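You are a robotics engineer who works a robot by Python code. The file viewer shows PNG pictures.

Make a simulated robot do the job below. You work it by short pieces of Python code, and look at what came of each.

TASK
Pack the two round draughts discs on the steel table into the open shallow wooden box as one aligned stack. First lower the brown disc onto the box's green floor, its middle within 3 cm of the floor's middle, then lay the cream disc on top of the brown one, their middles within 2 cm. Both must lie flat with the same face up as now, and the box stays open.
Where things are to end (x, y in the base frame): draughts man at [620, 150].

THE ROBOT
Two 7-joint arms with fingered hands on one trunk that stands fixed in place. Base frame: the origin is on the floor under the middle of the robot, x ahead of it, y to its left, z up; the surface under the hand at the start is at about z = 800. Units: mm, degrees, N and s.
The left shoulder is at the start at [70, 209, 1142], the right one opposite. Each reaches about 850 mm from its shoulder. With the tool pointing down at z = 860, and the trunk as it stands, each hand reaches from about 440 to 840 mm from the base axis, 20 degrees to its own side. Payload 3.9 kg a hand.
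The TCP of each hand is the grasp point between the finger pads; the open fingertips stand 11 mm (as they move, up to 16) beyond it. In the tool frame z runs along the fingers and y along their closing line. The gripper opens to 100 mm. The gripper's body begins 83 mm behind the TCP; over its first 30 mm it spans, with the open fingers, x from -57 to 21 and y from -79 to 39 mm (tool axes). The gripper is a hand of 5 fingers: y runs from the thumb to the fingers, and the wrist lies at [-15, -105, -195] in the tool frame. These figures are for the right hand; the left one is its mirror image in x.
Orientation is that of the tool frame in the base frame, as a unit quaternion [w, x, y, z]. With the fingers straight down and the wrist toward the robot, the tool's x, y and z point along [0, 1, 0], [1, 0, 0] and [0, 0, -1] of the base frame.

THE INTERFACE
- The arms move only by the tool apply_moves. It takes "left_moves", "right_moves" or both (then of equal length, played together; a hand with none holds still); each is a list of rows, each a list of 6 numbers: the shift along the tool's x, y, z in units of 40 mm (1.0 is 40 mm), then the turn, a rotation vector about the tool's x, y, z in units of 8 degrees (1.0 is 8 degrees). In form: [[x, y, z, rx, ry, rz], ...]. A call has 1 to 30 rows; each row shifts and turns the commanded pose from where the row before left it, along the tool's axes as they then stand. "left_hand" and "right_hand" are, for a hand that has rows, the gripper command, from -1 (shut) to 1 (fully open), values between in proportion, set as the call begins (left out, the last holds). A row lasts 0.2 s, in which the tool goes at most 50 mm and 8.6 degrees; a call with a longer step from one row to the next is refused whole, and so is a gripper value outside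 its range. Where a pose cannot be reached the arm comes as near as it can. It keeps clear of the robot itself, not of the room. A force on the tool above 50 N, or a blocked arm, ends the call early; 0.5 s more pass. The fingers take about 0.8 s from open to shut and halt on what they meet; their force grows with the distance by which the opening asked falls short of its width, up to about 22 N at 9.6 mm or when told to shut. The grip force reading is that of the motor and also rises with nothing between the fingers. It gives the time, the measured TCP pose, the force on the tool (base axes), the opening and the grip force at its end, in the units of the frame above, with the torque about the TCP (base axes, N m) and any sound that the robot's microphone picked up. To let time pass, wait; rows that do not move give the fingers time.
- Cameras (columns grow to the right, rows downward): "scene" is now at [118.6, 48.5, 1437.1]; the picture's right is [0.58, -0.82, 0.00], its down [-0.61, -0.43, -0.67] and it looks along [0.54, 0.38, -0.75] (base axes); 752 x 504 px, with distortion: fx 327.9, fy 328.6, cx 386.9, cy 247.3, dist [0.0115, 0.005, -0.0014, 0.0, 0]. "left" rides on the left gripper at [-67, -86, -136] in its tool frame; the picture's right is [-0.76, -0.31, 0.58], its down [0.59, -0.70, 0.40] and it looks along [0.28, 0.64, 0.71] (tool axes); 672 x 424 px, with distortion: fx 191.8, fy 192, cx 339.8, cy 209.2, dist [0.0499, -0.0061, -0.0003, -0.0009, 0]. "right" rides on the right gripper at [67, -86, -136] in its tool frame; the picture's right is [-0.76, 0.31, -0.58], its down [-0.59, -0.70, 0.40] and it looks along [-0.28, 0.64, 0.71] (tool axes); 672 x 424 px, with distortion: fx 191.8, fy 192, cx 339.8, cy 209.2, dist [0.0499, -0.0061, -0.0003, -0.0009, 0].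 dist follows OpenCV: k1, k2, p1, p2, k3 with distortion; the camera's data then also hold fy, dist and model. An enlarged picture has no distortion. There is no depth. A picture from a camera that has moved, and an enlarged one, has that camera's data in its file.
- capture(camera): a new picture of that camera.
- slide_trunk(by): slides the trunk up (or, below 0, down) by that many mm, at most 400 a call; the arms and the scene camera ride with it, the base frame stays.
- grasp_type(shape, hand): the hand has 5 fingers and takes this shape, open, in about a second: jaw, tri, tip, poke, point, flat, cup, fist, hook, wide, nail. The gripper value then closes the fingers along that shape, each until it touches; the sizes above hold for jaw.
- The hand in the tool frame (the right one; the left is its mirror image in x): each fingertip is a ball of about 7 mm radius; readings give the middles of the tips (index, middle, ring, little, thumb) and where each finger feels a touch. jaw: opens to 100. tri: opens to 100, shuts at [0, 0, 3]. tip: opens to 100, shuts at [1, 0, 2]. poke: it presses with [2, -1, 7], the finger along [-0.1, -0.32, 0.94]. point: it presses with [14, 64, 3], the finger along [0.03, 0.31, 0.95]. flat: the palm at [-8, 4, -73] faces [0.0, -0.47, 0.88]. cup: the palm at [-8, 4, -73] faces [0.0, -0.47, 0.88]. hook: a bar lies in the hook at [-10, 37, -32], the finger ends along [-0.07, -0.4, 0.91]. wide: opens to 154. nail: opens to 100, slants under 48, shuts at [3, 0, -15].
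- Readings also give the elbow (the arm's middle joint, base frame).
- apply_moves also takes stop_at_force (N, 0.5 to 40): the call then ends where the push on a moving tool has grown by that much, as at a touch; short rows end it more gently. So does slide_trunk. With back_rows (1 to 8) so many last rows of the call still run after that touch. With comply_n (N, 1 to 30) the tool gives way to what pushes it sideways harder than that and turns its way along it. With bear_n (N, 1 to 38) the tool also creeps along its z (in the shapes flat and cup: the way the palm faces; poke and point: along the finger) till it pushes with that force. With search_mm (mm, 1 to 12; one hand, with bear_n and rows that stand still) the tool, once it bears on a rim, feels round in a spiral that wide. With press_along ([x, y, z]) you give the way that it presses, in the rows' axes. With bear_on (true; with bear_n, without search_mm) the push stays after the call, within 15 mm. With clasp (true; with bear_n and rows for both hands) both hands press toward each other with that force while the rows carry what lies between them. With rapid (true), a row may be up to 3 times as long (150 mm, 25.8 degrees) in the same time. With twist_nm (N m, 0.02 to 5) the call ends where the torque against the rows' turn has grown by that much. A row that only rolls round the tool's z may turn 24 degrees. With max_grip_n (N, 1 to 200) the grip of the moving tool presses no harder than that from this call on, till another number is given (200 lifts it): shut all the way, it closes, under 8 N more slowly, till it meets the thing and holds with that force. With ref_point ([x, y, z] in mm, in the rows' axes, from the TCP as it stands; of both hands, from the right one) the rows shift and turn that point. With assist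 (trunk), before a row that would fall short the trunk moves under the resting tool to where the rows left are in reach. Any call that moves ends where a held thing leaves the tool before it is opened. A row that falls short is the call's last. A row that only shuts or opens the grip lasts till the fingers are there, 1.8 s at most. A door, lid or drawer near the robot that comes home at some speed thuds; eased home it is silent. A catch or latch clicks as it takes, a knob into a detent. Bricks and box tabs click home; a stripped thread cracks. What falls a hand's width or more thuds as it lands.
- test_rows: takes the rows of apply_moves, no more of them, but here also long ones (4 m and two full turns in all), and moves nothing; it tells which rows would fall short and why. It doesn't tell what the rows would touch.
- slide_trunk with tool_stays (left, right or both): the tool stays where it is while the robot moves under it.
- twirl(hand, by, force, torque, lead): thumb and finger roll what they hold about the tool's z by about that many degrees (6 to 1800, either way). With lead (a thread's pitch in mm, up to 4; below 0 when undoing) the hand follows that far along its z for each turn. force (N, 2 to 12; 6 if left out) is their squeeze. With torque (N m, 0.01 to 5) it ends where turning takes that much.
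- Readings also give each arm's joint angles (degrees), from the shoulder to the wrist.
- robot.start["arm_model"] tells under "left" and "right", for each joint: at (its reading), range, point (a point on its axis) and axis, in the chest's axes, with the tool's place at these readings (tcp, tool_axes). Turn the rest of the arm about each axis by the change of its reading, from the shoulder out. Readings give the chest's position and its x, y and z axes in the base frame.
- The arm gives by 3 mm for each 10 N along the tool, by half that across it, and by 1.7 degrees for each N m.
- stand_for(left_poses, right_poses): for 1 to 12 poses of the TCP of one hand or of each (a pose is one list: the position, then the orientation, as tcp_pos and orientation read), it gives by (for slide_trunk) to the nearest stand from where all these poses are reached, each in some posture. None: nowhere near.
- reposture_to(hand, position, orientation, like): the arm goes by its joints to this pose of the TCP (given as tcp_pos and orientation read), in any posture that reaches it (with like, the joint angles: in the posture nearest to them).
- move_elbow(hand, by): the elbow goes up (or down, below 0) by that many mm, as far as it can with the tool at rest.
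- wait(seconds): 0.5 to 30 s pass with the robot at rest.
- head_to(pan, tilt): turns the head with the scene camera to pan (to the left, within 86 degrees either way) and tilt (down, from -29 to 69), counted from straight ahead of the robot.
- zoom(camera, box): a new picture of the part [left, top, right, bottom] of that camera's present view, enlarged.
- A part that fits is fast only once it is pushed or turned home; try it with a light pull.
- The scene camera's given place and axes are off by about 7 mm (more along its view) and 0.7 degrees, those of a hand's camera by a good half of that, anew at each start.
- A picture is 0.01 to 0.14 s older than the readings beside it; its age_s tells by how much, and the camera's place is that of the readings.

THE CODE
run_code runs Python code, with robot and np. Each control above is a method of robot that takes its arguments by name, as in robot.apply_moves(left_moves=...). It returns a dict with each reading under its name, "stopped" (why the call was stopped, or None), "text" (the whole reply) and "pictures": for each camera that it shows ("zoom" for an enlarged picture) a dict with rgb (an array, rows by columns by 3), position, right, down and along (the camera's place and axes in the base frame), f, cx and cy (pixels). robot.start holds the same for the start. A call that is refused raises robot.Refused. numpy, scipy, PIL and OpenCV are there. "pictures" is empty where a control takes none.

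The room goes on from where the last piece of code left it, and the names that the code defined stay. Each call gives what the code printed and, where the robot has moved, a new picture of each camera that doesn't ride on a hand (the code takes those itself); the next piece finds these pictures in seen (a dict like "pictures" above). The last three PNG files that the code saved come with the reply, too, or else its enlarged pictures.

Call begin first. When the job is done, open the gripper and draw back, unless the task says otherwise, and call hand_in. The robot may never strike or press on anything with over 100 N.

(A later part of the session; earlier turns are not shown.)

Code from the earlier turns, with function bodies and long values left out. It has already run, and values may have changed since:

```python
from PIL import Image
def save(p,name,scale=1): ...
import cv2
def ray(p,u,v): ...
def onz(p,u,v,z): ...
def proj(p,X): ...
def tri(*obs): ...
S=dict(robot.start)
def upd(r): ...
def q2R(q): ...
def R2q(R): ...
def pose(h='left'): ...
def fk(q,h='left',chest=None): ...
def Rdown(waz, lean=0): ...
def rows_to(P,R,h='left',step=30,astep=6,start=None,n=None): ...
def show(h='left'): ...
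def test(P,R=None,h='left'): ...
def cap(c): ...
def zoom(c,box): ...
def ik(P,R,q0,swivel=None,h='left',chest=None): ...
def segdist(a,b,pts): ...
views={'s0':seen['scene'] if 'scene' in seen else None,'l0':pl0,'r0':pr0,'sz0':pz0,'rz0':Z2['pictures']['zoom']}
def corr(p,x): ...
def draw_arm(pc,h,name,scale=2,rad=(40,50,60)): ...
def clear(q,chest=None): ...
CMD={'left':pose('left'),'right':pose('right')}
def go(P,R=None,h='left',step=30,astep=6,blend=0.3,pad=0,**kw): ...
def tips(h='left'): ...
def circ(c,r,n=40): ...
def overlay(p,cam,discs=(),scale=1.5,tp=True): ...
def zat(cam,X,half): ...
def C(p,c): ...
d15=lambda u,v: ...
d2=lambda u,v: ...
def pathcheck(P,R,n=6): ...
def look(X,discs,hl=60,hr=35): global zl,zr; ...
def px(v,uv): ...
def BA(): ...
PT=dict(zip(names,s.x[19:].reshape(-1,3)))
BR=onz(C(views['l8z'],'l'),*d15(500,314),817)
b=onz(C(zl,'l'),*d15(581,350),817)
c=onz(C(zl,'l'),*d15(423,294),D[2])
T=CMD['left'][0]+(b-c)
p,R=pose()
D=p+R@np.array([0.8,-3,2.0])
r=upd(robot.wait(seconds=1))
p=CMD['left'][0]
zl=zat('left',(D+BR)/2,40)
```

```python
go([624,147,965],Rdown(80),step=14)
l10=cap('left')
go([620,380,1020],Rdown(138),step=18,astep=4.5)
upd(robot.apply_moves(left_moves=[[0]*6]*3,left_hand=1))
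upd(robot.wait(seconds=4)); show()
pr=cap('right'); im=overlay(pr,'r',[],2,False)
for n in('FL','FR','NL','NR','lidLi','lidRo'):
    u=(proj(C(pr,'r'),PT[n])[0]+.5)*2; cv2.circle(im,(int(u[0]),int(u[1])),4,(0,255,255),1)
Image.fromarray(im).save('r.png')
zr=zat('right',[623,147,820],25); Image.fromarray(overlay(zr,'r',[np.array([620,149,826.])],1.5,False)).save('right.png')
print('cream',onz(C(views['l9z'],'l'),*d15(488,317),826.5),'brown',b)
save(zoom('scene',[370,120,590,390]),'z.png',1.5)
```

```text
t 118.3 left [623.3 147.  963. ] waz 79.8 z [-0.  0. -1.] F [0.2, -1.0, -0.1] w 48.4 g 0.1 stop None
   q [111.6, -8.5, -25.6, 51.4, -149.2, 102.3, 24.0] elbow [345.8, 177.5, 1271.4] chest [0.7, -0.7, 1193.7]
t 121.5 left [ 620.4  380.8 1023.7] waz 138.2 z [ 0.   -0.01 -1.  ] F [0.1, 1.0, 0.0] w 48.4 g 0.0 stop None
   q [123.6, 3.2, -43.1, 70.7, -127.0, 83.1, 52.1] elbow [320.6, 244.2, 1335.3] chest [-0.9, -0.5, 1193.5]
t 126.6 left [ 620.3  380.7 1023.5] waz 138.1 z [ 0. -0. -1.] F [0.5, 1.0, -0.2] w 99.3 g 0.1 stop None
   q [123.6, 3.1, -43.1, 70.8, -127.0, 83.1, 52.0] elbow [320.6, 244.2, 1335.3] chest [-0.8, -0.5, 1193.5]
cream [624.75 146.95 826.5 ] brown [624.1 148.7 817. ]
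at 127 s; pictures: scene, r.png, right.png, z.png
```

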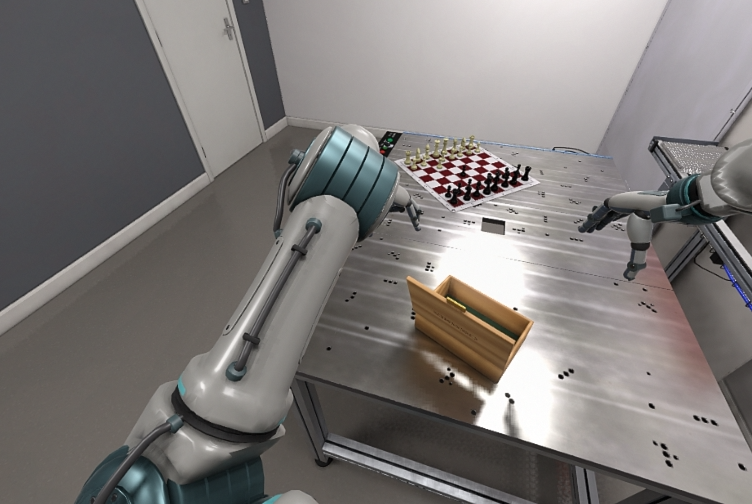

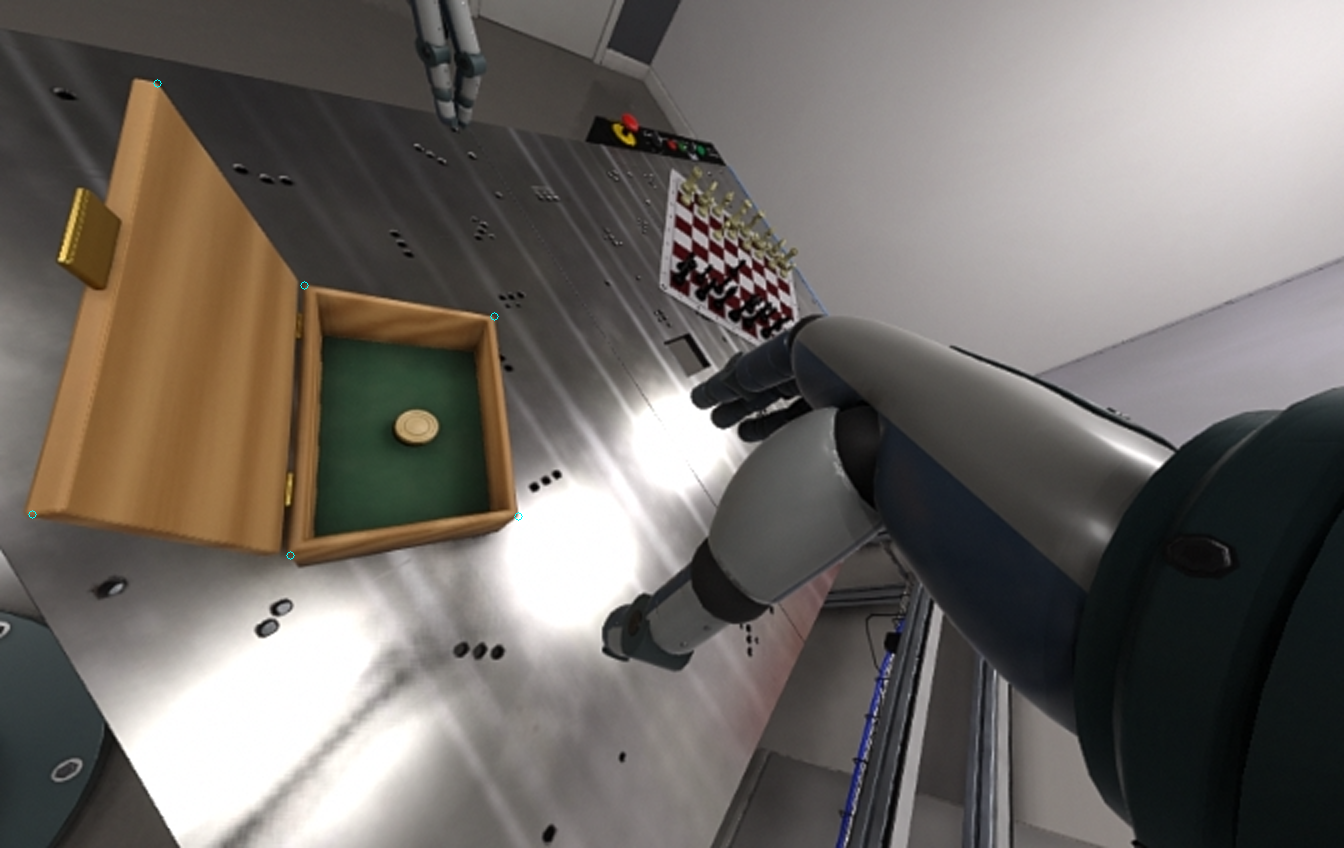

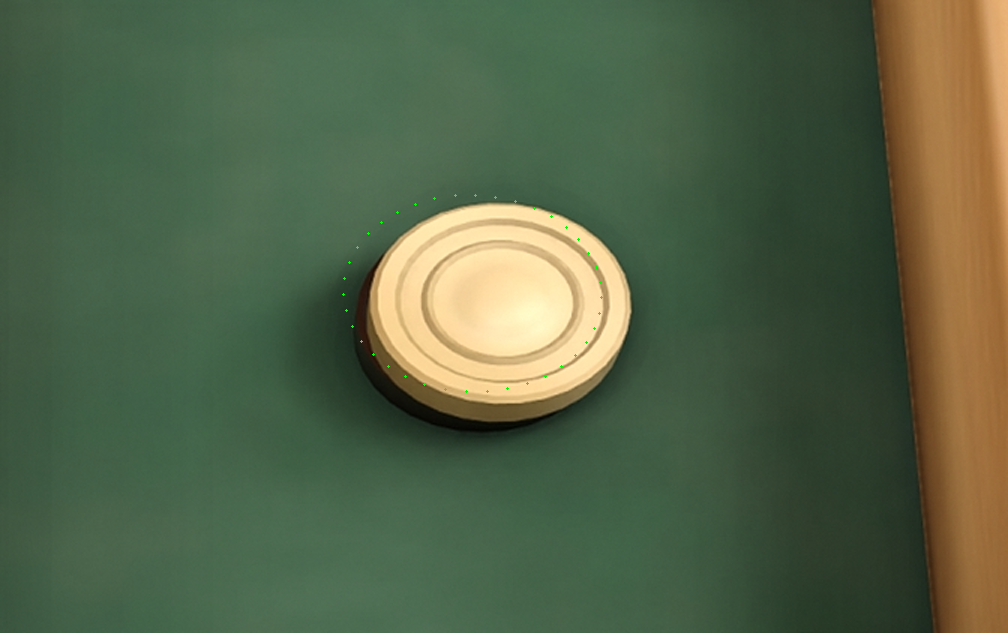

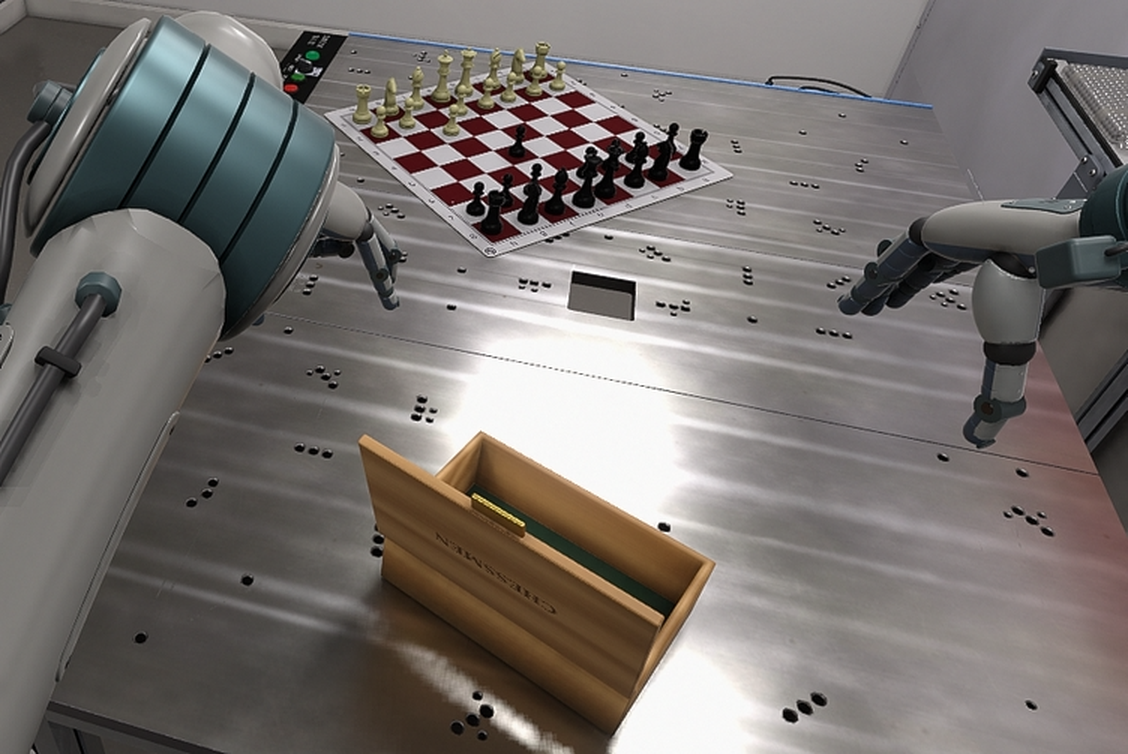

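Request:
hand_in()

```text
Handed in.
```

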